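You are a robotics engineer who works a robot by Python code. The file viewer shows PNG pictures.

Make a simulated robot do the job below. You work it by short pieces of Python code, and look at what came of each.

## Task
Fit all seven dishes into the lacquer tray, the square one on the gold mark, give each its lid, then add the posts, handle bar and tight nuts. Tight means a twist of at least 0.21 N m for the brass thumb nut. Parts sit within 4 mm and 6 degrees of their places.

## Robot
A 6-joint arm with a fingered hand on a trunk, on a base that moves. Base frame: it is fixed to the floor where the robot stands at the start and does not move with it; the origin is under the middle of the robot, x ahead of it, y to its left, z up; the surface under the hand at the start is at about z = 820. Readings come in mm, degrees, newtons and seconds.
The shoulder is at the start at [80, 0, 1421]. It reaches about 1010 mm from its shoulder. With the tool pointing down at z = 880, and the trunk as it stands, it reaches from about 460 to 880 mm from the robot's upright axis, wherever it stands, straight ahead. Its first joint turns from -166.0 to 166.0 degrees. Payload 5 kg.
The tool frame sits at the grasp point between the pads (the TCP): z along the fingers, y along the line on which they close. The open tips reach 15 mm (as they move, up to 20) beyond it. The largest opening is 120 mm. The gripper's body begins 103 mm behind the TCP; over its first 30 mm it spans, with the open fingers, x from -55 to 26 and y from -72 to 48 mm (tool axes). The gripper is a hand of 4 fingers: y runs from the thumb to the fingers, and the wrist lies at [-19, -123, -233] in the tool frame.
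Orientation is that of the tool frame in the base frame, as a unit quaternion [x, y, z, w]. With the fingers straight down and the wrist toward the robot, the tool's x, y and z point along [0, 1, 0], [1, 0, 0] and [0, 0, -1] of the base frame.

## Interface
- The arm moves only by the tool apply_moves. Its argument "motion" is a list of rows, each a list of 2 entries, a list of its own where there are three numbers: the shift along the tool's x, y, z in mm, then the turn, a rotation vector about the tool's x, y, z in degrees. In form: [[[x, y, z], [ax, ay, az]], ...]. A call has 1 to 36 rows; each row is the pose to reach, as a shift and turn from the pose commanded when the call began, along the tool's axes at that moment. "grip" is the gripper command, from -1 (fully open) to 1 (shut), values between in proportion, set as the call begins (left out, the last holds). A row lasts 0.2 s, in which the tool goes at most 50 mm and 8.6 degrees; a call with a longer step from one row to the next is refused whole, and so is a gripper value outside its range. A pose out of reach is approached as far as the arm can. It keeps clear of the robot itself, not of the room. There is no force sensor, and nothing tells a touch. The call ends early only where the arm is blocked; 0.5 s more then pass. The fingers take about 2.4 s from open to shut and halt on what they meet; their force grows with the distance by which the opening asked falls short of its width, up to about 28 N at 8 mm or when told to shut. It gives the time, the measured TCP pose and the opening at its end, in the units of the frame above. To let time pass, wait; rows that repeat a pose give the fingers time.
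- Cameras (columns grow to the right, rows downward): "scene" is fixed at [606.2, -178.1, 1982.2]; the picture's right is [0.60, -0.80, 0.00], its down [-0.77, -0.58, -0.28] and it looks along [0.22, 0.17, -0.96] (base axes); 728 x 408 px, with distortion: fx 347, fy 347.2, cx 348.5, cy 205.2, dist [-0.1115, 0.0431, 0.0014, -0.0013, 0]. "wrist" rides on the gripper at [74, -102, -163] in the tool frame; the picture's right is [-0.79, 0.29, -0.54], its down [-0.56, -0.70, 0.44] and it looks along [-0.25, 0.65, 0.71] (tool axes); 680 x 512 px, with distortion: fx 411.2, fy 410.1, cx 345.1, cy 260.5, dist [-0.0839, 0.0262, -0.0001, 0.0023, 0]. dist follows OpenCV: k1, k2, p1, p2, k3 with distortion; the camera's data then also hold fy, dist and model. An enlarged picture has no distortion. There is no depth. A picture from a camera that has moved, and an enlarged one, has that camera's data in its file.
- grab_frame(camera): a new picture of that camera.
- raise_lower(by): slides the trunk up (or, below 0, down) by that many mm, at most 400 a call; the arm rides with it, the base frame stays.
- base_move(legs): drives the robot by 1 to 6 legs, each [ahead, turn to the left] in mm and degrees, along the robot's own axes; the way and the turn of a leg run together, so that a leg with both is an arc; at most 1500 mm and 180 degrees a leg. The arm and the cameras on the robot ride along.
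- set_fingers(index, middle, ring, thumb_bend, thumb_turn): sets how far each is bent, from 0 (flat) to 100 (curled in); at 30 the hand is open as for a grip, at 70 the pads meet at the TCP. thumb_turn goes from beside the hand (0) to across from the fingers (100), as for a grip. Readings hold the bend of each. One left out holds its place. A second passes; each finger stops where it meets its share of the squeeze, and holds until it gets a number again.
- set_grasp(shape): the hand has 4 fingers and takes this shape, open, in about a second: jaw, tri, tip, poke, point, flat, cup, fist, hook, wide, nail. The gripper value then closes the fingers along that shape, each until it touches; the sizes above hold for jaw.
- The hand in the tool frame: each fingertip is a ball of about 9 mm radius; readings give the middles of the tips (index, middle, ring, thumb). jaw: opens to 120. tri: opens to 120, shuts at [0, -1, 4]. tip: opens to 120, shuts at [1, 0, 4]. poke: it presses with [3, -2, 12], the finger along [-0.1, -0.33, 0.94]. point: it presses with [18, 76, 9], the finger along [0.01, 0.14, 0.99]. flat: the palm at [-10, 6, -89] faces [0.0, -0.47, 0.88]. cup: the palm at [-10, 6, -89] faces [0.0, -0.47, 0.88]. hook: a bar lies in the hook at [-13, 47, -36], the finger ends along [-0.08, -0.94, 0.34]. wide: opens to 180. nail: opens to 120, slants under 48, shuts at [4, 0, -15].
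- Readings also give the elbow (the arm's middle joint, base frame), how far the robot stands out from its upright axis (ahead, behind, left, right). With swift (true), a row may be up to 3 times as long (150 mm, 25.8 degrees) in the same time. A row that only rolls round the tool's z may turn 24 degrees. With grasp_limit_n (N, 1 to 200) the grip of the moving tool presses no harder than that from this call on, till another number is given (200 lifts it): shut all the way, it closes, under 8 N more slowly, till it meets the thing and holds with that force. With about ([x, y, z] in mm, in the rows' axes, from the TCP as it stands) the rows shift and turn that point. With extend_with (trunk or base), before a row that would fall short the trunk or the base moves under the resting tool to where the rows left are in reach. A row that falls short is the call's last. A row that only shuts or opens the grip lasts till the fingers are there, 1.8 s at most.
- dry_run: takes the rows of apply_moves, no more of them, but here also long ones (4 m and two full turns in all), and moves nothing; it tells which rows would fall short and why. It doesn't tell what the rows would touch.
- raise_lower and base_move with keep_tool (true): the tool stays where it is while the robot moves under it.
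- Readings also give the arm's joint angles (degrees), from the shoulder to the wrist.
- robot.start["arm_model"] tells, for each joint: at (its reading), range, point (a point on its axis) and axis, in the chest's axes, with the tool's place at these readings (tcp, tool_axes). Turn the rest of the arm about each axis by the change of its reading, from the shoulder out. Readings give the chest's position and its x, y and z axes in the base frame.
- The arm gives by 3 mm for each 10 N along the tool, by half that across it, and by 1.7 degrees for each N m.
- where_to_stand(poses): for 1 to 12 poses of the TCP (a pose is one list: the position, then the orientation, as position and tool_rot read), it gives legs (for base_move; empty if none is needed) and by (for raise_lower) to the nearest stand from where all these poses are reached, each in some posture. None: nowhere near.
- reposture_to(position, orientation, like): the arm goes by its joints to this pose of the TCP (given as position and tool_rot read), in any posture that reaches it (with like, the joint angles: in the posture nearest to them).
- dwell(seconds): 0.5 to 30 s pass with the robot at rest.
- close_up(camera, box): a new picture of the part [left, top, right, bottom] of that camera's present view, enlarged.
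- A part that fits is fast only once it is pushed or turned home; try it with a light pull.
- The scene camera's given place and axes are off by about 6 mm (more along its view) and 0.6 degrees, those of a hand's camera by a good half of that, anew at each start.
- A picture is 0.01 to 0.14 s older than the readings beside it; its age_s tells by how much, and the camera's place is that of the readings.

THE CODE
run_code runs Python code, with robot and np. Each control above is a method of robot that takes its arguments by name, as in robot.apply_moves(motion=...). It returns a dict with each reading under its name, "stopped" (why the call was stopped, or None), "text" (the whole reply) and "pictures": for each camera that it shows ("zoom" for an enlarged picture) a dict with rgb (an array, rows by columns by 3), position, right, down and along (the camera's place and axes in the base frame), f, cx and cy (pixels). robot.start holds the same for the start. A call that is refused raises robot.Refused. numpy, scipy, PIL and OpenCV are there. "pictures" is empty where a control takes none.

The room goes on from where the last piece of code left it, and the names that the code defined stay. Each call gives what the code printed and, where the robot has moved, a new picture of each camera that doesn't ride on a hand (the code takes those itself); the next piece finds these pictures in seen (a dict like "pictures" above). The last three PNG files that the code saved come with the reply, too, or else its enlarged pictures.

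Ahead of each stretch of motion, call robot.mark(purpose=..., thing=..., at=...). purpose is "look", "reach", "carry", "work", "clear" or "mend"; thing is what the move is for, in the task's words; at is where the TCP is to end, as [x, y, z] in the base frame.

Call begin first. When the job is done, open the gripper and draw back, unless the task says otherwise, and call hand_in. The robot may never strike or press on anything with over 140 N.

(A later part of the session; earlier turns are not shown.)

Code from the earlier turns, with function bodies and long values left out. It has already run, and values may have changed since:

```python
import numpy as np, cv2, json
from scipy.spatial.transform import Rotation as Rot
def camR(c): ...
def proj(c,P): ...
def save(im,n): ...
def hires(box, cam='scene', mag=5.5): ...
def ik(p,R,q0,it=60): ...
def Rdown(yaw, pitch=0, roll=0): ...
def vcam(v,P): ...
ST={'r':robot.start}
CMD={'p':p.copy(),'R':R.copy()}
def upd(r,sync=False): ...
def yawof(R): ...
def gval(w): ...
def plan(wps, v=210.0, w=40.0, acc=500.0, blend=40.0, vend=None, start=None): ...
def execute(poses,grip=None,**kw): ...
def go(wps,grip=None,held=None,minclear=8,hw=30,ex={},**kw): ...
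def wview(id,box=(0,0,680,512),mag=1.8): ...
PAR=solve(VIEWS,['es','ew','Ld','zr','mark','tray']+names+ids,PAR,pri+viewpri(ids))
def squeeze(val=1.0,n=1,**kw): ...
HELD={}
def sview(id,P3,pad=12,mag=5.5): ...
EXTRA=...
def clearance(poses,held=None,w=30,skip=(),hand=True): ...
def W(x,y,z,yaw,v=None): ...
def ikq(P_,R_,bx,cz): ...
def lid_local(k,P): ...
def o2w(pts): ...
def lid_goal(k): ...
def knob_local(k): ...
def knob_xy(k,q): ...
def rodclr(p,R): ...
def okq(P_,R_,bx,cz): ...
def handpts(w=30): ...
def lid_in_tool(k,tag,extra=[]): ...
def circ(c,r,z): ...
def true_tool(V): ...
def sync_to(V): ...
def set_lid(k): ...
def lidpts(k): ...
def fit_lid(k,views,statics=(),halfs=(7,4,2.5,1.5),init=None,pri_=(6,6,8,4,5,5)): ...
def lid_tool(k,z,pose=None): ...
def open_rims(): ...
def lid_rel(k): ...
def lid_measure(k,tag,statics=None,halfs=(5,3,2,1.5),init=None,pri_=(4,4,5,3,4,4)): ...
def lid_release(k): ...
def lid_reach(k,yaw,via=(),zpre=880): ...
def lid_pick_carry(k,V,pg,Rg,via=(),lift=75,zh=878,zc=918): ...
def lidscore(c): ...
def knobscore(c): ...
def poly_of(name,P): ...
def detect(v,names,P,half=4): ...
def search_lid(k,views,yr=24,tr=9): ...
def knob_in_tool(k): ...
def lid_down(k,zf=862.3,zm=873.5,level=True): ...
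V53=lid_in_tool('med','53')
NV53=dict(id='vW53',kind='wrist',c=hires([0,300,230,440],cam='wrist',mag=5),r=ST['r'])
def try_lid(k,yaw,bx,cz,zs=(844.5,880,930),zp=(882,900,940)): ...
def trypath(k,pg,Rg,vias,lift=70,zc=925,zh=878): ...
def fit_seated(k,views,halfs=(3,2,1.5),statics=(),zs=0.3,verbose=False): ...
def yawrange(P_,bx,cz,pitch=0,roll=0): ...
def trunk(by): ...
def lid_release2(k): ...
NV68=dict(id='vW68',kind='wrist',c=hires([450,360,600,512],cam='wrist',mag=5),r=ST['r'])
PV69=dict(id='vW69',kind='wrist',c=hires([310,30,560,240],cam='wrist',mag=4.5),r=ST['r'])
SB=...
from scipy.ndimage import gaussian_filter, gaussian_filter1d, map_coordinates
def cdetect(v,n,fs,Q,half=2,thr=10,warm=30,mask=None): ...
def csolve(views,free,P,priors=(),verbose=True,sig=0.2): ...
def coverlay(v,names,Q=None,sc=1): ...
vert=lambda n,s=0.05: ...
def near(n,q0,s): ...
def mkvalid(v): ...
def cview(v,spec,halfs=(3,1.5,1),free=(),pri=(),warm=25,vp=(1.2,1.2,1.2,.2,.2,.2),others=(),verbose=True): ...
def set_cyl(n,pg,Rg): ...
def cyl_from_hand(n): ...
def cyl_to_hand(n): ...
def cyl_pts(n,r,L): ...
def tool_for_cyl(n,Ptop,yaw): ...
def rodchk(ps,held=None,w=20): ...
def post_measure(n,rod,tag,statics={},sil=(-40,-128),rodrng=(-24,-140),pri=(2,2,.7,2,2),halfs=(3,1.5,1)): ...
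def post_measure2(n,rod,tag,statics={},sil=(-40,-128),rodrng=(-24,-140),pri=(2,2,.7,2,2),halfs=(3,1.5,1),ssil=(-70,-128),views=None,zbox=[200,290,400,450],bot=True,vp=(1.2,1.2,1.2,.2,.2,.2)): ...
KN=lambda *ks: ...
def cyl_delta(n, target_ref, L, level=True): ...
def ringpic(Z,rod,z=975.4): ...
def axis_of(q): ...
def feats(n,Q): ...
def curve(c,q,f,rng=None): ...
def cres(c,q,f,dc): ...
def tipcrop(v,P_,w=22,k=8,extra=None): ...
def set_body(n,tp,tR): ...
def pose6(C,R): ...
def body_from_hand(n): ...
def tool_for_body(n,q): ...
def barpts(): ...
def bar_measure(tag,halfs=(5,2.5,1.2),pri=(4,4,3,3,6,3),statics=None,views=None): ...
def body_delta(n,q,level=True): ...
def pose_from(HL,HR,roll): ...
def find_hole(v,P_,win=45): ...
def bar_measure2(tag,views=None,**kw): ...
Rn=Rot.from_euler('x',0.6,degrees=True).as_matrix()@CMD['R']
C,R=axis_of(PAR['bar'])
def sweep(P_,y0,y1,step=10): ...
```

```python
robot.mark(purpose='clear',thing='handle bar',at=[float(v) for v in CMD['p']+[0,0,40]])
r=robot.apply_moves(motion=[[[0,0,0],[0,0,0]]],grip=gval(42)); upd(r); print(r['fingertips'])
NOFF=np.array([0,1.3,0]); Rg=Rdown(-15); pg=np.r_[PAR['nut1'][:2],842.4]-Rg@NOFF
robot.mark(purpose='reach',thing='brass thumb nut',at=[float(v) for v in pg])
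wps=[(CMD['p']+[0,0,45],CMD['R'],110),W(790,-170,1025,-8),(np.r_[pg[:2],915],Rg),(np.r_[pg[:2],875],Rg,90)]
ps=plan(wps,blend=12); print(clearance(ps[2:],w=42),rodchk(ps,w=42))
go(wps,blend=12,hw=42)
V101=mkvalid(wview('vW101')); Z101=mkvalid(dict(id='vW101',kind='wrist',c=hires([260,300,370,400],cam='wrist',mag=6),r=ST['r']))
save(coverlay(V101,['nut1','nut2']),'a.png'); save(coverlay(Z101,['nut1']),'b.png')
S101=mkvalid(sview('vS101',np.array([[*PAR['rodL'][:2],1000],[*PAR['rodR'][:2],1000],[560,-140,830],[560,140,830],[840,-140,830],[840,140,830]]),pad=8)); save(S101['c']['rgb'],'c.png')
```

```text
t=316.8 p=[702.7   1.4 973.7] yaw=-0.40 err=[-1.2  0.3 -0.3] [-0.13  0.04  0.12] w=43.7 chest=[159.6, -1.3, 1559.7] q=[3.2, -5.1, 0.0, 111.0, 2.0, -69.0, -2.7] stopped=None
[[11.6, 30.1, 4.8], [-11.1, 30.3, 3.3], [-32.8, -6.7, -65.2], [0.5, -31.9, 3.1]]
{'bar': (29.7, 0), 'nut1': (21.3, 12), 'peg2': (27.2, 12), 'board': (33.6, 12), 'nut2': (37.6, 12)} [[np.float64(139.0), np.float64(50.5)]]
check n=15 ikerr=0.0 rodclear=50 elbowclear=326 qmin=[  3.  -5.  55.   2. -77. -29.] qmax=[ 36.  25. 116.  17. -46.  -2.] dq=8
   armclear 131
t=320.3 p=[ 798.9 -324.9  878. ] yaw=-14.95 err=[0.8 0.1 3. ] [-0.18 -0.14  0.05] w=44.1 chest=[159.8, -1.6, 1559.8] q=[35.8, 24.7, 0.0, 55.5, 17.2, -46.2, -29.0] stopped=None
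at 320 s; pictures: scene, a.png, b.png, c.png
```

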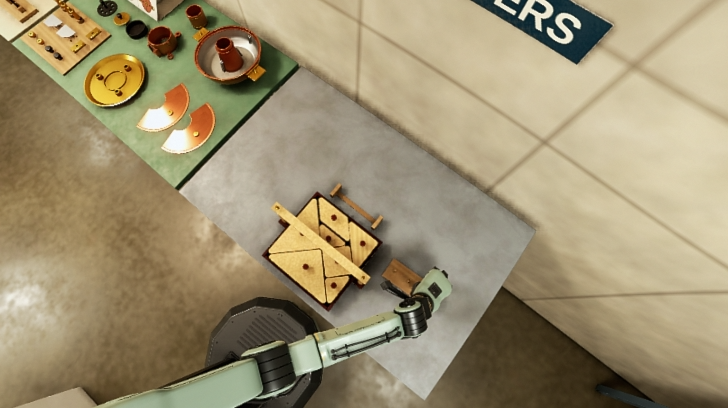

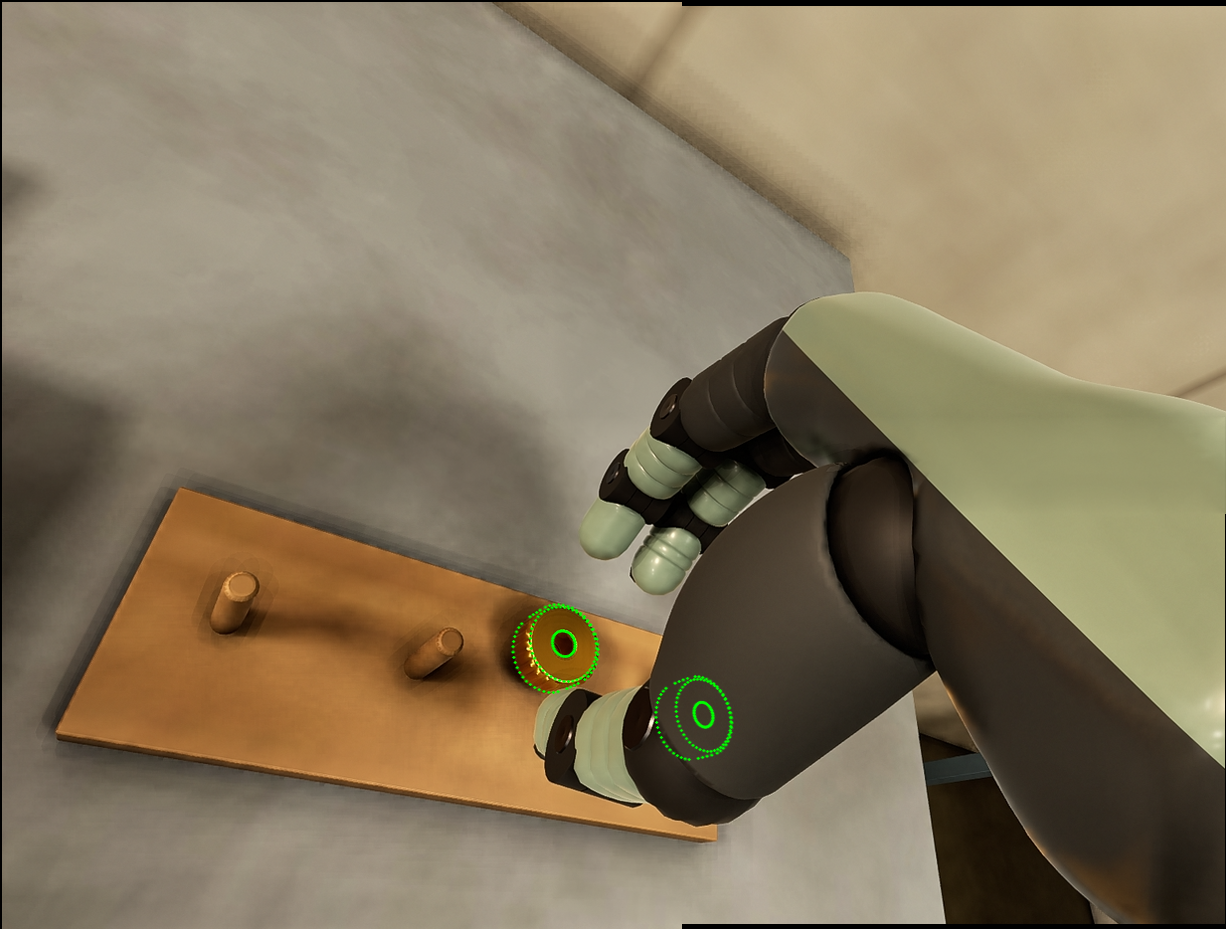

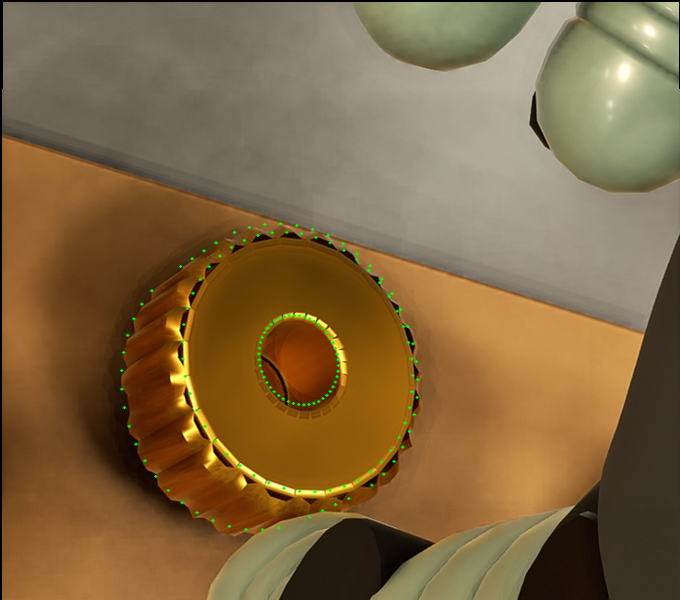

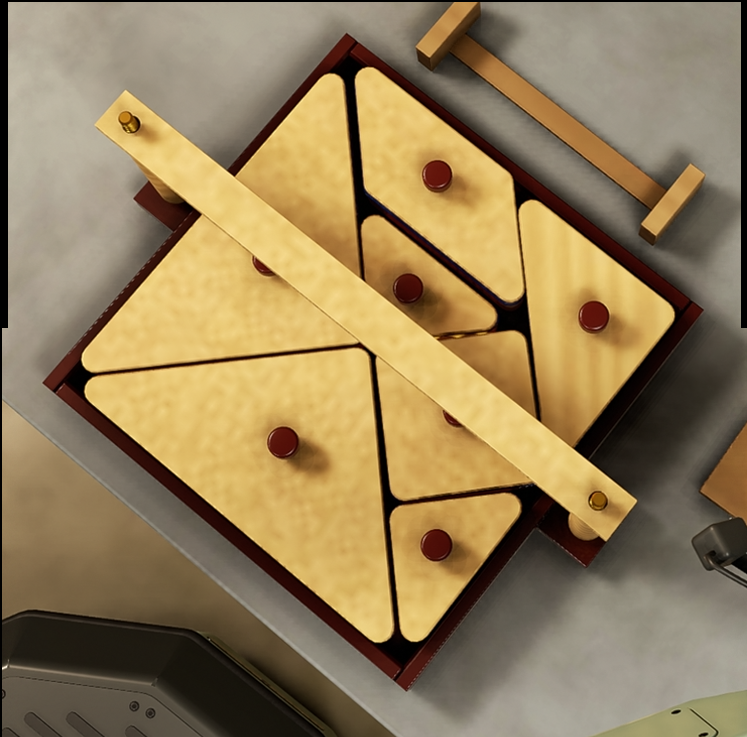

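```python
_feats2=feats
def feats(n,Q):
    if n=='board':
        L,Wd=Q['dboard']; a,b=Wd/2,L/2
        return {'fart':('line',[a,-b+3,-.3],[a,b-3,-.3],[1,0,0]),'neart':('line',[-a,-b+3,-.3],[-a,b-3,-.3],[-1,0,0]),'endLt':('line',[-a+2,b,-.3],[a-2,b,-.3],[0,1,0]),'endRt':('line',[-a+2,-b,-.3],[a-2,-b,-.3],[0,-1,0])}
    return _feats2(n,Q)
PAR['board']=np.array([785.9,-303.8,826,0,0,0.6]); PAR['dboard']=np.array([199.,69.])
PAR['vW101']=np.zeros(6); mkvalid(V53)
for h in (2,1.2,0.8):
    SB['cobs']=sum([cdetect(SB,n,['bore'],PAR,h,warm=10) for n in ('nut1','nut2')],[])+cdetect(SB,'board',[('fart',-95,-40),'neart','endLt','endRt'],PAR,h,warm=30)
    NV53['cobs']=cdetect(NV53,'nut2',['bore','flat'],PAR,h,warm=10)+cdetect(NV53,'board',['fart','endRt'],PAR,h,warm=30)
    NV68['cobs']=cdetect(NV68,'nut1',['bore','topfar','sil','bot'],PAR,h,warm=10)
    PV69['cobs']=cdetect(PV69,'board',[('neart',40,95),'endLt'],PAR,h,warm=30)
    Z101['cobs']=cdetect(Z101,'nut1',['bore','flat','topfar','bot'],PAR,h,warm=10)
    V101['cobs']=cdetect(V101,'board',[('fart',0,95),('neart',-40,95),'endLt'],PAR,h,warm=30)
    PAR.update(csolve([SB,NV53,NV68,PV69,Z101,V101],['nut1','nut2','dnut','board','dboard','vW101','vW53'],PAR,[vert('nut1'),vert('nut2'),lambda Q:(Q['nut1'][2]-Q['nut2'][2])/0.05,lambda Q:Q['board'][3:5]/.05,lambda Q:Q['vW101']/np.array((1.2,1.2,1.2,.2,.2,.2)),lambda Q:Q['vW53']/np.array((1.2,1.2,1.2,.2,.2,.2))],verbose=h==0.8))
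print(true_tool(V101)[0]); save(coverlay(Z101,['nut1']),'b.png')
save(np.hstack([tipcrop(S101,PAR['rodL'][:3]),tipcrop(S101,PAR['rodR'][:3])]),'c.png')
```

```text
nut1 [799.43, -325.37, 842.97, 0.0, -0.0] +- [0.09, 0.09, 0.11, 0.05, 0.05]
nut2 [788.5, -384.51, 842.97, -0.0, 0.0] +- [0.09, 0.09, 0.12, 0.05, 0.05]
dnut [13.22, 12.46, 4.32, 11.2] +- [0.08, 0.06, 0.03, 0.17]
board [786.22, -303.6, 825.61, 0.0, 0.0, 0.58] +- [0.07, 0.06, 0.14, 0.05, 0.05, 0.05]
dboard [199.77, 69.55] +- [0.12, 0.09]
vW101 [-0.32, 0.1, 1.62, -0.06, -0.05, -0.09] +- [0.62, 0.59, 0.29, 0.14, 0.15, 0.1]
vW53 [0.05, -0.3, 0.43, -0.05, 0.04, -0.06] +- [0.65, 0.65, 0.7, 0.16, 0.16, 0.13]
vSB/nut1.bore:-0.01~0.02/43 vSB/nut2.bore:+0.00~0.05/45 vSB/board.fart:+0.04~0.04/18 vSB/board.neart:-0.02~0.03/48 vSB/board.endLt:-0.01~0.06/14 vSB/board.endRt:-0.03~0.05/15 vW53/nut2.bore:+0.02~0.03/47 vW53/nut2.flat:+0.00~0.08/43 vW53/board.fart:-0.01~0.01/18 vW53/board.endRt:+0.05~0.05/13 vW68/nut1.bore:-0.00~0.11/38 vW68/nut1.topfar:+0.08~0.26/20 vW68/nut1.sil:+0.03~0.22/4 vW68/nut1.bot:-0.05~0.10/18 vW69/board.neart:-0.01~0.02/18 vW69/board.endLt:-0.00~0.02/14 vW101/nut1.bore:-0.01~0.09/41 vW101/nut1.flat:+0.01~0.05/43 vW101/nut1.topfar:-0.06~0.14/21 vW101/nut1.bot:+0.12~0.15/19 vW101/board.fart:+0.00~0.02/29 vW101/board.neart:+0.03~0.04/35 vW101/board.endLt:-0.00~0.01/15
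[ 799.93150578 -325.38124806  876.75760251]
at 320 s; pictures: b.png, c.png
```

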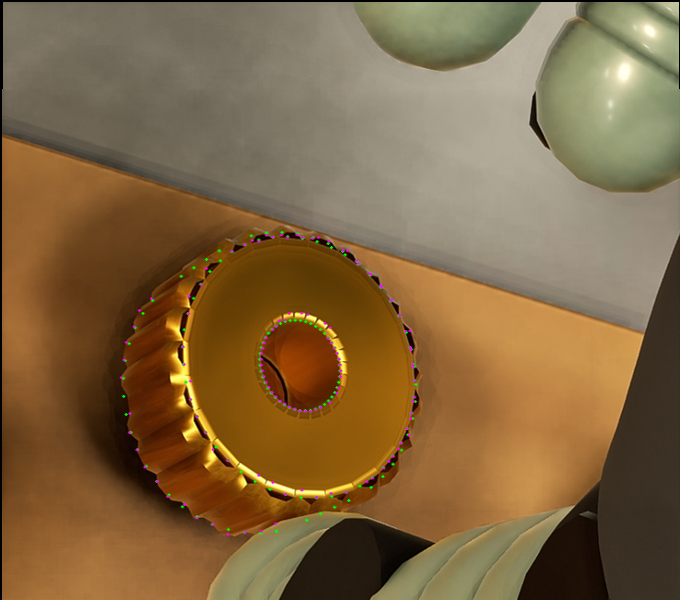

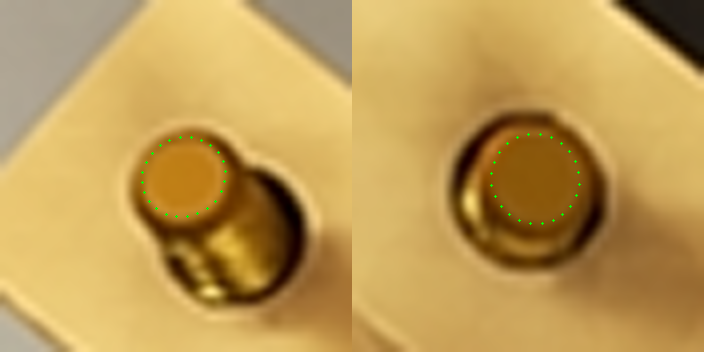

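```python
pg=np.r_[PAR['nut1'][:2],841.8]-Rg@NOFF
sync_to(V101)
go([(pg+[0,0,15],Rg),(pg,Rg)],v=70,blend=5,hw=42)
squeeze(n=4,grasp_limit_n=16); set_cyl('nut1',pg,Rg)
V102=mkvalid(wview('vW102')); Z102=mkvalid(dict(id='vW102',kind='wrist',c=hires([285,285,398,385],cam='wrist',mag=6),r=ST['r']))
q0=PAR['nut1'].copy(); PAR['vW102']=np.zeros(6)
for h in (3,1.5,0.8):
    Z102['cobs']=cdetect(Z102,'nut1',['bore','flat'],PAR,h,warm=25)
    V102['cobs']=cdetect(V102,'board',[('fart',10,95),('neart',-30,95),'endLt'],PAR,h,warm=30)
    PAR.update(csolve([Z102,V102],['nut1','vW102'],PAR,[near('nut1',q0,(3,3,.7,3,3)),lambda Q:Q['vW102']/np.array((1.2,1.2,1.2,.2,.2,.2))],verbose=h==0.8))
tp,tR=true_tool(V102); C,R=axis_of(PAR['nut1']); HELD['nut1']=(tR.T@(C-tp),tR.T@R[:,2]); print(tp,HELD['nut1'])
save(coverlay(Z102,['nut1']),'b.png')
```

```text
cmd->true [ 1.8 -0.4  1.8] [-0.17 -0.24 -0.  ]
check n=3 ikerr=0.0 rodclear=42 elbowclear=342 qmin=[ 36.  26.  44.  18. -44. -32.] qmax=[ 36.  28.  52.  20. -38. -30.] dq=4
   armclear 106
t=321.3 p=[ 795.1 -325.7  844.4] yaw=-15.11 err=[-3.1 -0.7  2.6] [-0.18 -0.14 -0.11] w=44.8 chest=[158.9, 1.5, 1559.2] q=[35.9, 27.1, 0.0, 45.6, 19.7, -39.2, -32.4] stopped=None
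t=322.9 p=[ 795.6 -324.6  844.1] yaw=-14.95 err=[-2.6  0.4  2.3] [-0.13 -0.39  0.05] w=23.4 chest=[159.4, 1.2, 1559.1] q=[35.9, 26.9, 0.0, 45.8, 20.0, -39.0, -32.7] stopped=None
[[11.1, 20.3, 5.6], [-10.5, 20.3, 3.9], [-34.6, -4.4, -78.3], [1.5, -17.2, 2.3]] [63.0, 63.0, 100.0, 62.0, 100.0]
nut1 [799.45, -325.2, 842.9, 0.1, 0.96] +- [0.36, 0.44, 0.64, 0.99, 1.15]
vW102 [0.93, 0.8, -0.28, 0.03, -0.05, 0.06] +- [0.6, 0.6, 0.28, 0.15, 0.16, 0.11]
vW102/nut1.bore:-0.03~0.07/46 vW102/nut1.flat:-0.02~0.08/38 vW102/board.fart:-0.00~0.03/28 vW102/board.neart:-0.00~0.02/38 vW102/board.endLt:+0.01~0.02/16
[ 794.77685078 -325.76041207  844.54607631] (array([1.751982  , 4.35878681, 1.67140193]), array([ 7.07085169e-04,  2.37155966e-02, -9.99718496e-01]))
at 323 s; pictures: scene, b.png
```

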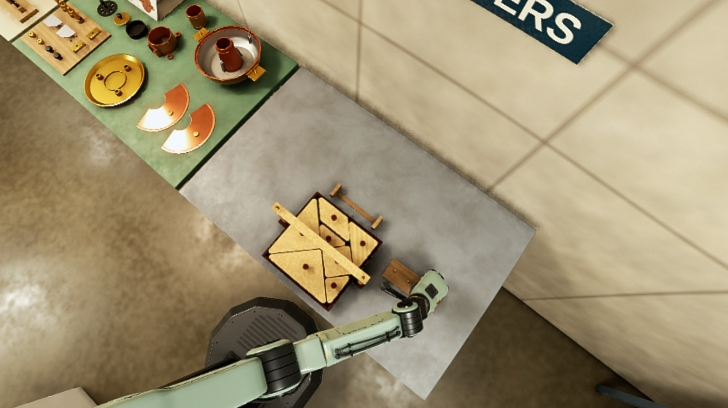

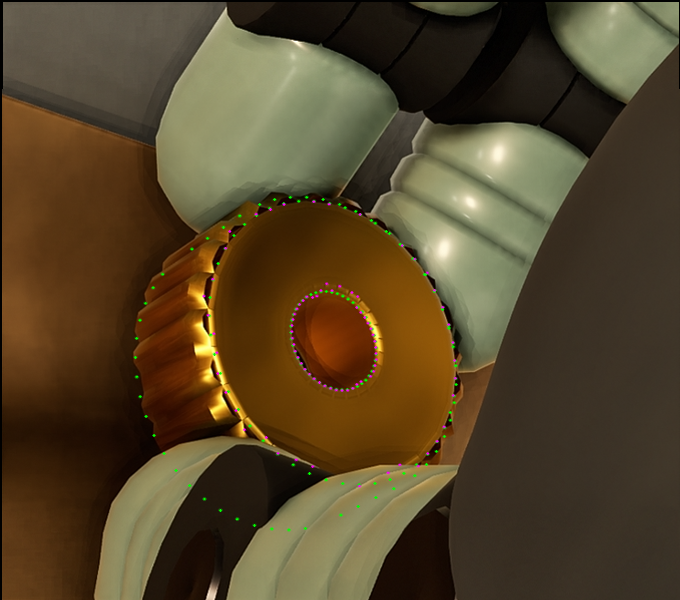

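```python
NH=17.3
EXTRA[:]=[e for e in EXTRA if e[2]!='nut1']
def nutpts(n):
    h,a=HELD[n]; return np.r_[np.c_[circ(h,13.3,h[2]),np.full(24,.3)],np.c_[circ(h,13.3,h[2]+11),np.full(24,.3)],np.c_[circ(h,9,h[2]+NH),np.full(24,.3)]]
hp=nutpts('nut1'); Rp=Rdown(100); pp=np.r_[PAR['rodL'][:2],991.6+NH+7]-Rp@HELD['nut1'][0]
robot.mark(purpose='carry',thing='brass thumb nut',at=[float(v) for v in pp-[0,0,16]])
wps=[(CMD['p']+[0,0,35],CMD['R'],80),W(790,-200,1010,5),W(760,40,1045,60),(pp+[0,0,22],Rp),(pp,Rp,60)]
ps=plan(wps,blend=12,v=200,acc=400); print(clearance(ps[2:],hp,w=24),rodchk(ps,hp))
go(wps,blend=12,v=200,acc=400,hw=24)
V103=mkvalid(wview('vW103')); Z103=mkvalid(dict(id='vW103',kind='wrist',c=hires([270,285,398,400],cam='wrist',mag=6),r=ST['r']))
S103=mkvalid(sview('vS103',np.array([PAR['rodL'][:3]+[0,-20,20],PAR['rodL'][:3]+[0,20,20]]),pad=4,mag=6))
cyl_from_hand('nut1'); PAR['bar']=PAR['barF'].copy()
save(coverlay(V103,['nut1','bar','rodL']),'a.png'); save(coverlay(Z103,['nut1','bar']),'b.png'); save(coverlay(S103,['nut1'],sc=1.5),'c.png'); print(ST['r']['fingertips'])
```

```text
{'board': (39.7, 0), 'peg2': (27.2, 0), 'bar': (23.1, 19), 'postL': (33.3, 19)} [[np.float64(12.7), np.float64(45.6)], [np.float64(7.1), np.float64(76.9)]]
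check n=22 ikerr=0.0 rodclear=14 elbowclear=321 qmin=[  -4.   15.   48.   17. -109.  -84.] qmax=[ 36.  27.  97.  39. -41. -29.] dq=8
   armclear 114
t=327.7 p=[ 703.8  158.5 1016.3] yaw=100.10 err=[-3.6 -0.1 -1.3] [-0.09 -0.24  0.1 ] w=22.5 chest=[159.2, 1.6, 1560.6] q=[-4.7, 19.0, 0.0, 87.9, 38.6, -106.4, -83.9] stopped=None
[[11.2, 19.6, 5.5], [-11.1, 18.8, 4.4], [-34.6, -4.4, -78.3], [1.9, -17.3, 2.7]]
at 328 s; pictures: scene, a.png, b.png, c.png
```

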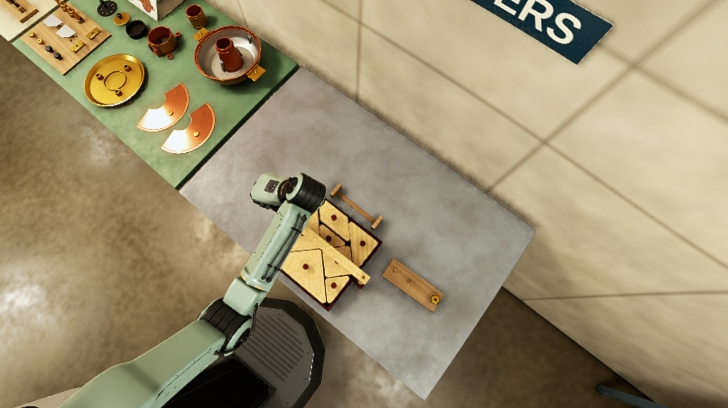

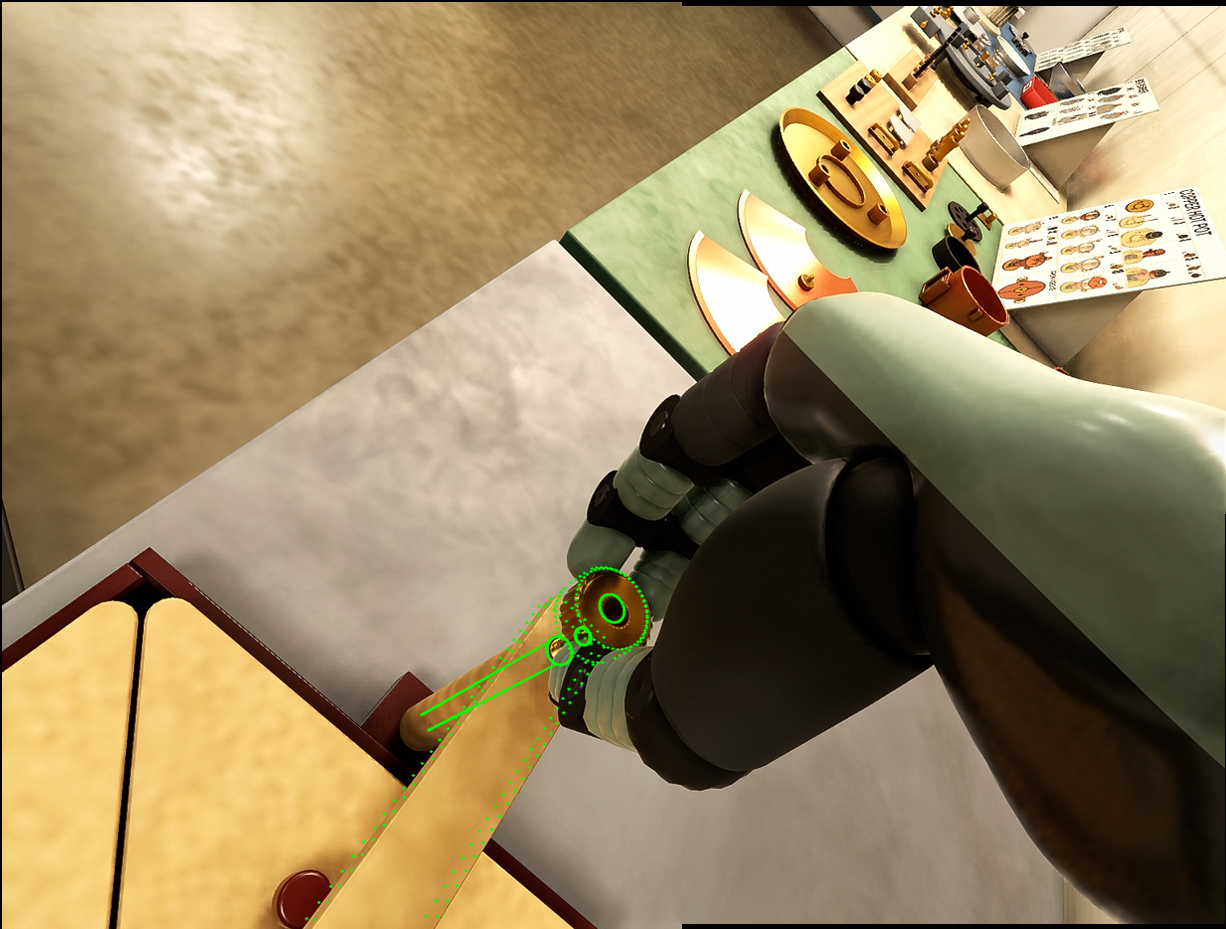

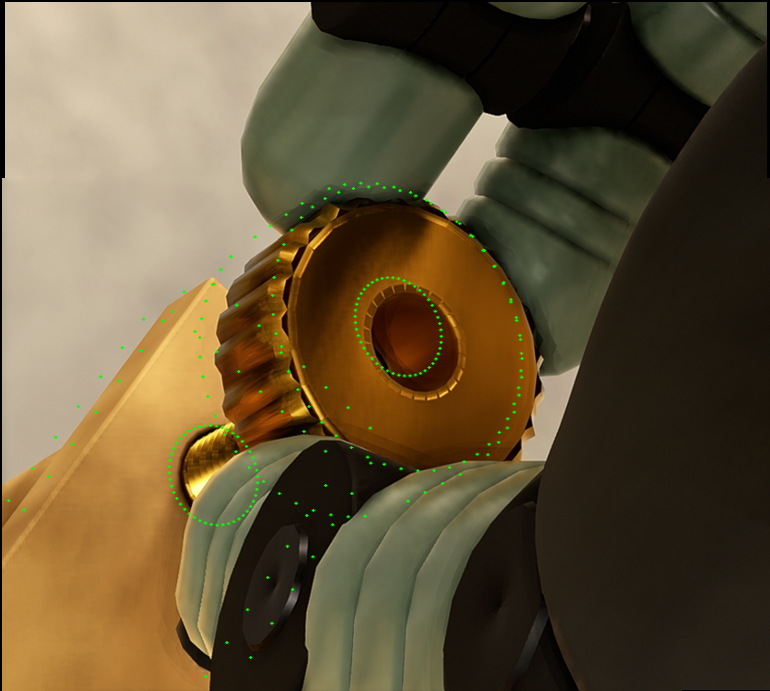

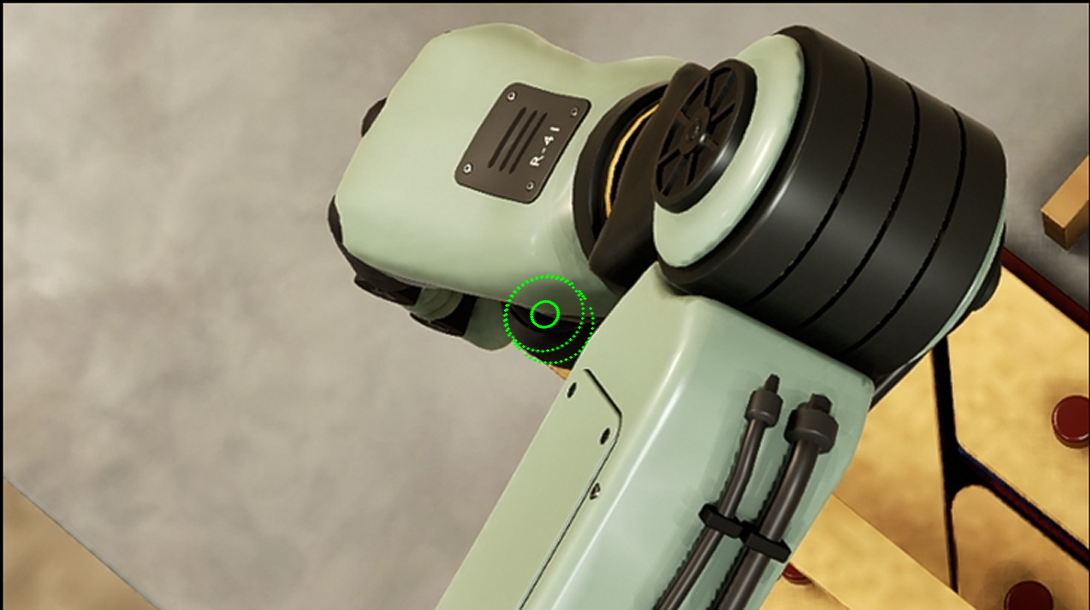

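```python
def polyres(v):
    pre=[]
    for n in sorted(set(o[0] for o in v['obs'])):
        os_=[o for o in v['obs'] if o[0]==n]; V=poly_of(n,PAR)
        idx=np.concatenate([np.full(len(o[2]),o[1]) for o in os_]); pre.append((V[idx],V[(idx+1)%len(V)],np.concatenate([o[2] for o in os_]),np.concatenate([np.full(len(o[2]),min(0.55,(6/len(o[2]))**.5)) for o in os_])))
    if not pre: return lambda Q:np.zeros(1)
    A0,B0,d,w=[np.concatenate(x) for x in zip(*pre)]
    def f(Q,raw=False):
        c=vcam(v,Q); A=A0-c['position']; B=B0-c['position']; nn=np.cross(A,B); nn/=np.linalg.norm(nn,axis=1,keepdims=True)
        r=((d@camR(c))*nn).sum(1)*np.linalg.norm((A+B)/2,axis=1)
        if raw: return r
        r=r/0.35; return np.sign(r)*np.sqrt(2*np.log1p(r*r/2))*w*0.7
    return f
def cam_frame(V,n):
    c=vcam(V,PAR); C,R=axis_of(PAR[n]); return camR(c)@(C-c['position']),camR(c)@R[:,2]
NCAM={'nut1':cam_frame(V102,'nut1')}; print(NCAM)
def locate(V,rod,polys=('tray',),halfs=(5,2.5,1.2),knobs=(),verbose=True):
    i=V['id']; PAR[i]=np.zeros(6); s=1 if rod=='rodL' else -1; rg=(0,150) if s>0 else (-150,0)
    for h in halfs:
        c=vcam(V,PAR); side='near' if c['position'][0]<PAR[rod][0]-13 else ('far' if c['position'][0]>PAR[rod][0]+13 else None)
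        V['cobs']=cdetect(V,'bar',[('fart',*rg),('neart',*rg)]+([(side+'b',*rg)] if side else []),PAR,h,warm=40,thr=14)+sum([cdetect(V,m,fs,PAR,min(h,3),warm=10,thr=30) for m,fs in KN(*knobs).items()],[])
        V['obs']=detect(V,list(polys),PAR,half=min(h,3)); pr=polyres(V)
        PAR.update(csolve([V],[i],PAR,[lambda Q:Q[i]/np.array((1.5,1.5,1.5,.25,.25,.25)),pr],verbose=verbose and h==halfs[-1]))
    if verbose: print('poly',len(pr(PAR,True)),np.median(abs(pr(PAR,True))).round(2))
def nut_fit(n,V,Z,halfs=(2.5,1.2,0.7),sd=0.4,lat=3,tilt=3,fs=('bore','flat'),verbose=True):
    c=vcam(V,PAR); X0,a0=NCAM[n]; C=c['position']+camR(c).T@X0; a=camR(c).T@a0; rv=np.cross([0,0,1],a); PAR[n]=np.r_[C,np.degrees(rv[:2])]; q0=PAR[n].copy(); d=(C-c['position'])/np.linalg.norm(C-c['position'])
    for h in halfs:
        Z['cobs']=cdetect(Z,n,list(fs),PAR,h,warm=25)
        PAR.update(csolve([Z],[n],PAR,[near(n,q0,(lat,lat,lat,tilt,tilt)),lambda Q:(Q[n][2]-q0[2])/sd],verbose=verbose and h==halfs[-1]))
    C,R=axis_of(PAR[n]); tp,tR=true_tool(V); HELD[n]=(tR.T@(C-tp),tR.T@R[:,2]); return C,R
locate(V103,'rodL',polys=('tray','LbigB','LbigA'))
C,R=nut_fit('nut1',V103,Z103); print('bottom-tip',(C-R[:,2]*NH-PAR['rodL'][:3]).round(2),HELD['nut1'],cam_frame(V103,'nut1'))
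im=coverlay(V103,['nut1','bar','rodL'])
for n,i,d,uv in V103['obs']:
    for p in uv: cv2.circle(im,tuple(p.round().astype(int).tolist()),1,(0,255,255),-1)
save(im[450:,:800],'a.png'); save(coverlay(Z103,['nut1','bar','rodL']),'b.png')
```

```text
{'nut1': (array([-321.49411658, -130.47046306, -174.34318803]), array([ 0.52648766, -0.44755268, -0.72284669]))}
vW103 [-0.83, -0.15, 1.67, -0.06, 0.03, 0.08] +- [0.56, 0.84, 0.68, 0.15, 0.13, 0.09]
vW103/bar.fart:+0.08~0.10/18 vW103/bar.neart:-0.01~0.03/26 vW103/bar.nearb:+0.04~0.07/25
poly 205 0.12
nut1 [302.72, -129.34, 1186.52, 0.55, -1.16] +- [3.0, 3.0, 0.4, 3.0, 3.0]

bottom-tip [-401.8  -291.77  177.62] (array([ 444.57526748, -213.70887982, -173.10011843]), array([ 0.0176983 , -0.0080289 , -0.99981114])) (array([-321.49411658, -130.47046306, -174.34318803]), array([ 0.52648928, -0.44755203, -0.72284592]))
at 328 s; pictures: a.png, b.png
```

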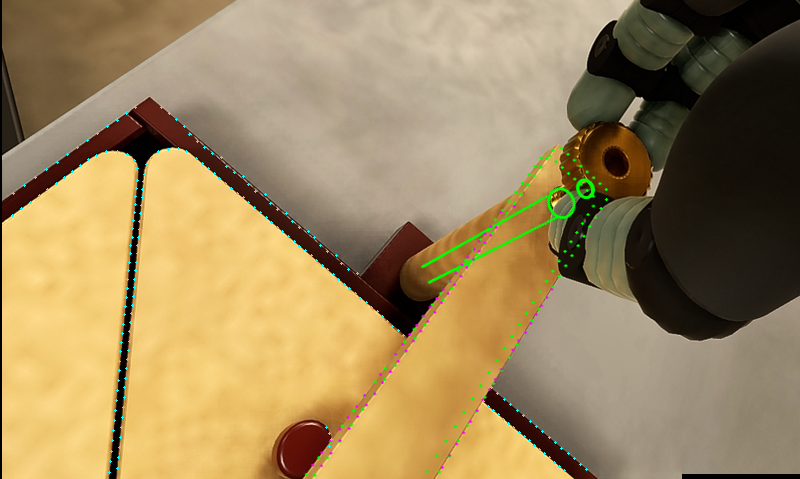

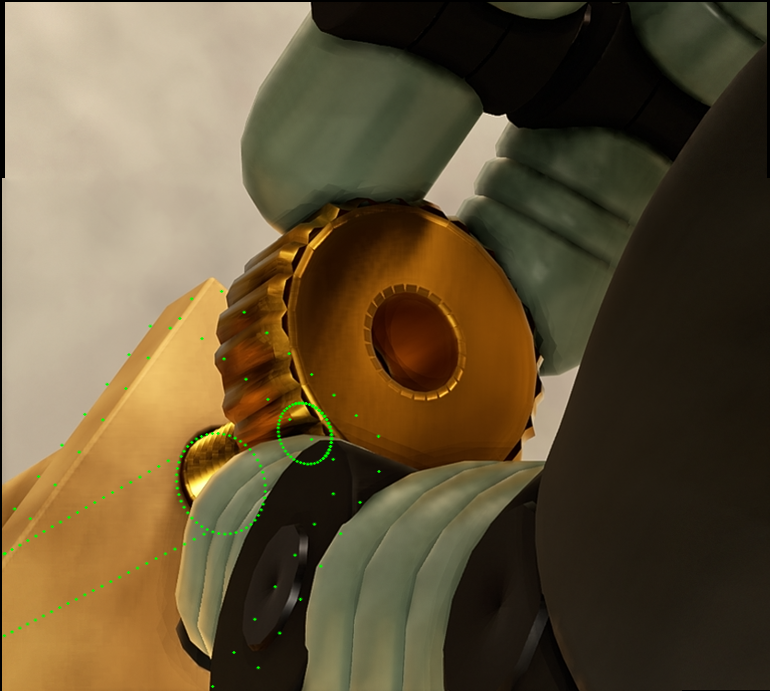

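```python
PAR['nut1']=np.array([799.45,-325.2,842.9,0.1,0.5]); NCAM={'nut1':cam_frame(V102,'nut1')}; print(NCAM)
def handmask(v):
    im=gaussian_filter(v['c']['rgb'].astype(np.float32),(1,1,0)); m=((im[...,1]>im[...,0]-12)&(im[...,1]>im[...,2]+3))|((im.max(2)<75)&(im[...,0]-im[...,2]<22))
    m=cv2.morphologyEx(m.astype(np.uint8),cv2.MORPH_OPEN,np.ones((7,7))); m=cv2.dilate(m,np.ones((9,9)))
    return lambda p:m[int(round(p[1])),int(round(p[0]))]==0
def locate(V,Z,rod,polys=('tray',),halfs=(5,2.5,1.2),knobs=(),verbose=True,hole=True):
    i=V['id']; PAR[i]=np.zeros(6); s=1 if rod=='rodL' else -1; rg=(0,150) if s>0 else (-150,0); rz=(145,175) if s>0 else (-175,-145); e='L' if s>0 else 'R'; hm=handmask(Z); hv=handmask(V)
    for h in halfs:
        c=vcam(V,PAR); side='near' if c['position'][0]<PAR[rod][0]-13 else ('far' if c['position'][0]>PAR[rod][0]+13 else None)
        V['cobs']=cdetect(V,'bar',[('fart',*rg),('neart',*rg)]+([(side+'b',*rg)] if side else []),PAR,h,warm=40,thr=14,mask=hv)+sum([cdetect(V,m,fs,PAR,min(h,3),warm=10,thr=30,mask=hv) for m,fs in KN(*knobs).items()],[])
        Z['cobs']=[]
        if h<2:
            nutuv=proj(vcam(Z,PAR),PAR[rod][:3]+[0,0,0]); X0=NCAM['cur'][0] if 'cur' in NCAM else list(NCAM.values())[0][0]; cz=vcam(Z,PAR); Cn=cz['position']+camR(cz).T@X0
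            hull=cv2.convexHull(proj(cz,np.r_[circ(Cn,14.5,Cn[2]+1),circ(Cn,14.5,Cn[2]-12),circ(Cn,11,Cn[2]-18)]).astype(np.float32))
            mk=lambda p:hm(p) and cv2.pointPolygonTest(hull,(float(p[0]),float(p[1])),False)<0
            Z['cobs']=cdetect(Z,'bar',[('fart',*rz),('neart',*rz),'end'+e+'t']+([(side+'b',*rz)] if side else [])+(['bore'+e] if hole else []),PAR,0.9,warm=40,thr=14,mask=mk)
        V['obs']=detect(V,list(polys),PAR,half=min(h,3)); pr=polyres(V)
        PAR.update(csolve([V,Z],[i],PAR,[lambda Q:Q[i]/np.array((1.5,1.5,1.5,.25,.25,.25)),pr],verbose=verbose and h==halfs[-1]))
    if verbose: print('poly',len(pr(PAR,True)),np.median(abs(pr(PAR,True))).round(2))
    Z['bobs']=Z['cobs']
def nut_fit(n,V,Z,halfs=(2.5,1.2,0.7),sd=0.4,lat=3,tilt=3,fs=('bore','flat'),verbose=True,q0=None):
    c=vcam(V,PAR); X0,a0=NCAM[n]; C=c['position']+camR(c).T@X0; a=camR(c).T@a0; rv=np.cross([0,0,1],a); PAR[n]=np.r_[C,np.degrees(rv[:2])] if q0 is None else np.array(q0,float); q0=PAR[n].copy(); hm=handmask(Z)
    for h in halfs:
        Z['cobs']=cdetect(Z,n,list(fs),PAR,h,warm=25,mask=hm)
        PAR.update(csolve([Z],[n],PAR,[near(n,q0,(lat,lat,10,tilt,tilt)),lambda Q:(Q[n][2]-q0[2])/sd],verbose=verbose and h==halfs[-1]))
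    C,R=axis_of(PAR[n]); tp,tR=true_tool(V); HELD[n]=(tR.T@(C-tp),tR.T@R[:,2]); Z['cobs']=Z['cobs']+Z.get('bobs',[]); return C,R
locate(V103,Z103,'rodL',polys=('tray','LbigB','LbigA'),halfs=(5,2.5,1.5,1.2))
C,R=nut_fit('nut1',V103,Z103); print('bottom-tip',(C-R[:,2]*NH-PAR['rodL'][:3]).round(2),'top-tip',(C-PAR['rodL'][:3]).round(2),HELD['nut1'],cam_frame(V103,'nut1'))
save(coverlay(Z103,['nut1','bar'],sc=1.4),'b.png')
```

```text
{'nut1': (array([ -2.36008065,  41.20675914, 207.26956389]), array([ 0.55004394, -0.45265356, -0.70182364]))}
vW103 [-0.93, 0.18, 1.68, -0.14, 0.05, 0.13] +- [0.49, 0.58, 0.66, 0.12, 0.12, 0.08]
vW103/bar.fart:+0.02~0.07/19 vW103/bar.neart:-0.00~0.03/27 vW103/bar.nearb:+0.05~0.06/22 vW103/bar.neart:-0.11~0.11/9 vW103/bar.nearb:-0.05~0.05/8 vW103/bar.boreL:-0.07~0.15/10
poly 205 0.15
nut1 [702.64, 163.55, 1012.66, 0.07, -1.06] +- [0.15, 0.29, 0.39, 1.2, 1.34]
vW103/nut1.bore:+0.01~0.02/43 vW103/nut1.flat:+0.03~0.07/15
bottom-tip [-1.91  0.97  3.76] top-tip [-2.23  0.95 21.06] (array([-0.28211718,  4.09755556,  1.93867582]), array([ 1.45209927e-02,  6.07197283e-04, -9.99894380e-01])) (array([ -3.13577424,  41.2926598 , 206.60524808]), array([ 0.53148937, -0.45189487, -0.71645661]))
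at 328 s; pictures: b.png
```

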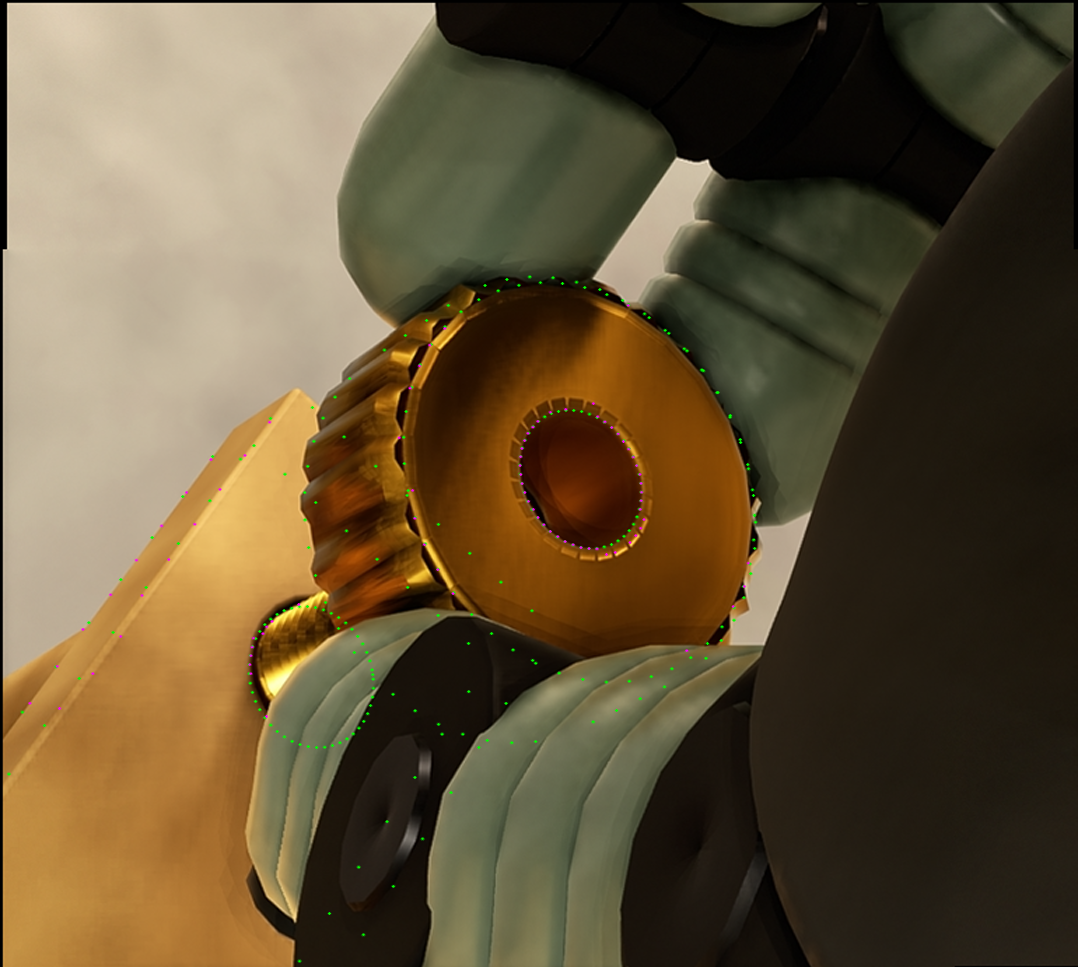

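```python
q0=PAR['bar'].copy()
for h in (1.5,1):
    S101['cobs']=cdetect(S101,'bar',['fart','neart','endLt','endRt'],PAR,h,warm=40,thr=14)
    PAR.update(csolve([S101],['bar'],PAR,[near('bar',q0,(2,2,.02,.01,.01,1))],verbose=h==1))
PAR['barF']=PAR['bar'].copy()
def nut_measure(n,rod,tag,polys=('tray','LbigB','LbigA'),sd=0.4,hole=True,verbose=False,zbox=[270,285,398,400],**kw):
    V=mkvalid(wview('vW'+tag)); Z=mkvalid(dict(id='vW'+tag,kind='wrist',c=hires(zbox,cam='wrist',mag=6),r=ST['r'])); NCAM['cur']=NCAM[n]
    locate(V,Z,rod,polys=polys,halfs=(5,2.5,1.5,1.2),hole=hole,verbose=verbose)
    C,R=nut_fit(n,V,Z,sd=sd,verbose=verbose,**kw); tp,tR=true_tool(V)
    print('bottom-tip',(C-R[:,2]*NH-PAR[rod][:3]).round(2),'top-tip',(C-PAR[rod][:3]).round(2),'tilt',PAR[n][3:].round(1),'held',HELD[n][0].round(1),'cam',cam_frame(V,n)[0].round(2),'tool',tp.round(1),round(yawof(tR),2),'view',PAR[V['id']].round(1),ST['r']['fingertips'])
    save(coverlay(Z,[n,'bar'],sc=1.2),'b.png'); return V,Z
locate(V103,Z103,'rodL',polys=('tray','LbigB','LbigA'),halfs=(5,2.5,1.5,1.2),verbose=False); C,R=nut_fit('nut1',V103,Z103,verbose=False); d=PAR['rodL'][:3]+[0,0,0.8]-(C-[0,0,NH]+0.5*(np.array([0,0,1])-R[:,2])*NH); print(d)
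NCAM['nut1']=cam_frame(V103,'nut1')
go([(CMD['p']+[d[0],d[1],d[2]*0.5],CMD['R']),(CMD['p']+d,CMD['R'])],v=10,blend=0,hw=24,minclear=-5)
V104,Z104=nut_measure('nut1','rodL','104')
```

```text
bar [700.55, 0.69, 975.14, -0.01, 0.07, -1.67] +- [0.05, 0.12, 0.02, 0.01, 0.01, 0.03]
vS101/bar.fart:-0.06~0.10/75 vS101/bar.neart:-0.15~0.23/72 vS101/bar.endLt:-0.14~0.14/8 vS101/bar.endRt:-0.26~0.26/6
[ 2.07479802 -1.08085996 -3.0764151 ]
check n=3 ikerr=0.0 rodclear=10 elbowclear=324 qmin=[  -4.   20.   86.   39. -106.  -85.] qmax=[  -4.   20.   87.   39. -106.  -84.] dq=0
   armclear 221
t=328.6 p=[ 705.2  158.5 1012.7] yaw=100.10 err=[-4.2  1.  -1.8] [-0.09 -0.24  0.1 ] w=22.5 chest=[159.3, 1.6, 1560.5] q=[-4.6, 19.2, 0.0, 87.3, 38.5, -106.1, -84.3] stopped=None
bottom-tip [0.3  0.31 1.63] top-tip [-0.15  0.28 18.92] tilt [ 0.1 -1.5] held [-0.3  3.2  1.3] cam [ -3.13  41.3  206.59] tool [ 705.   159.6 1011.9] 100.14 view [-0.1 -0.4  1.3 -0.  -0.   0.1] [[11.2, 19.6, 5.5], [-11.1, 18.8, 4.4], [-34.6, -4.4, -78.3], [1.9, -17.3, 2.7]]
at 329 s; pictures: scene, b.png
```

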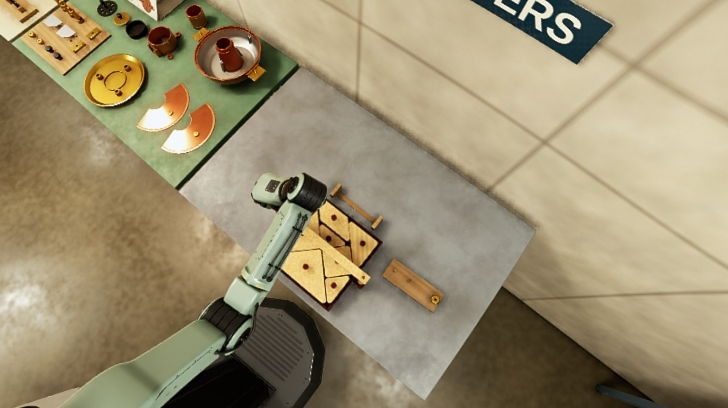

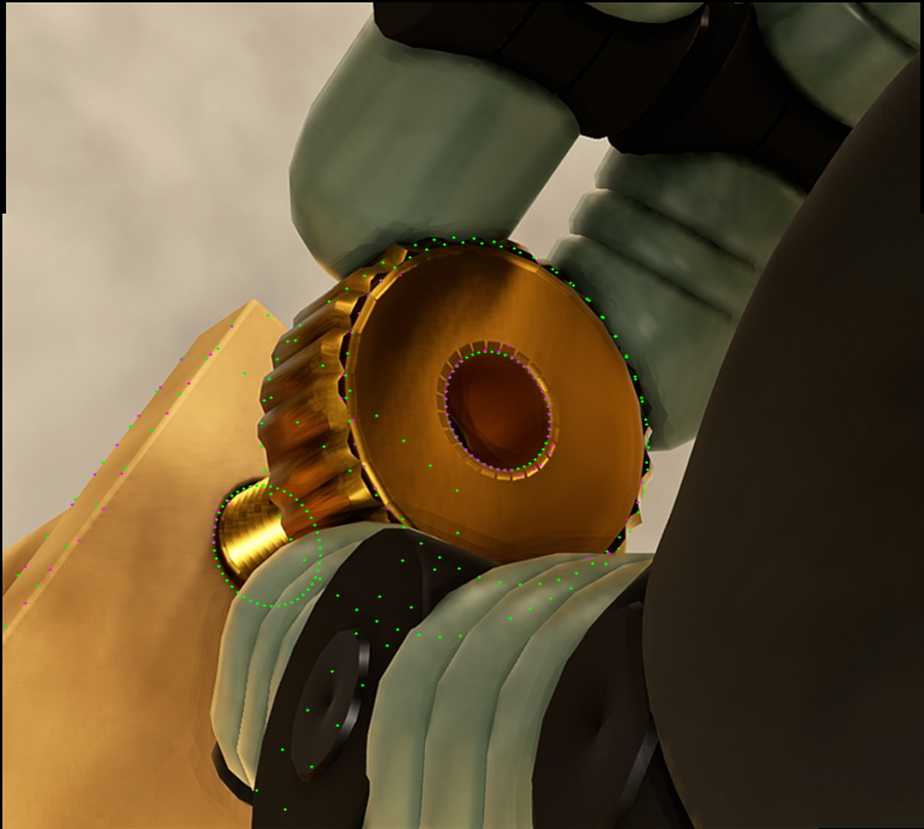

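```python
go([(CMD['p']+[0,-0.2,-5.5],CMD['R'])],v=10,blend=0,hw=24,minclear=-5)
V105,Z105=nut_measure('nut1','rodL','105')
```

```text
check n=3 ikerr=0.0 rodclear=6 elbowclear=323 qmin=[  -4.   20.   85.   38. -106.  -85.] qmax=[  -4.   20.   86.   39. -105.  -85.] dq=0
   armclear 217
t=329.6 p=[ 706.2  159.3 1008.4] yaw=100.10 err=[-3.2  2.  -0.6] [-0.09 -0.24  0.1 ] w=22.5 chest=[159.1, 1.9, 1560.6] q=[-4.5, 19.1, 0.0, 86.5, 38.4, -105.4, -84.9] stopped=None
bottom-tip [ 0.37  0.27 -3.52] top-tip [ 0.15  0.18 13.78] tilt [ 0.3 -0.7] held [0.1 3.3 0.9] cam [ -3.11  41.2  206.67] tool [ 705.7  159.6 1006.2] 100.14 view [-1.1  0.3  1.7  0.   0.1  0. ] [[11.2, 19.6, 5.5], [-11.1, 18.8, 4.4], [-34.6, -4.4, -78.3], [1.9, -17.3, 2.7]]
at 330 s; pictures: scene, b.png
```

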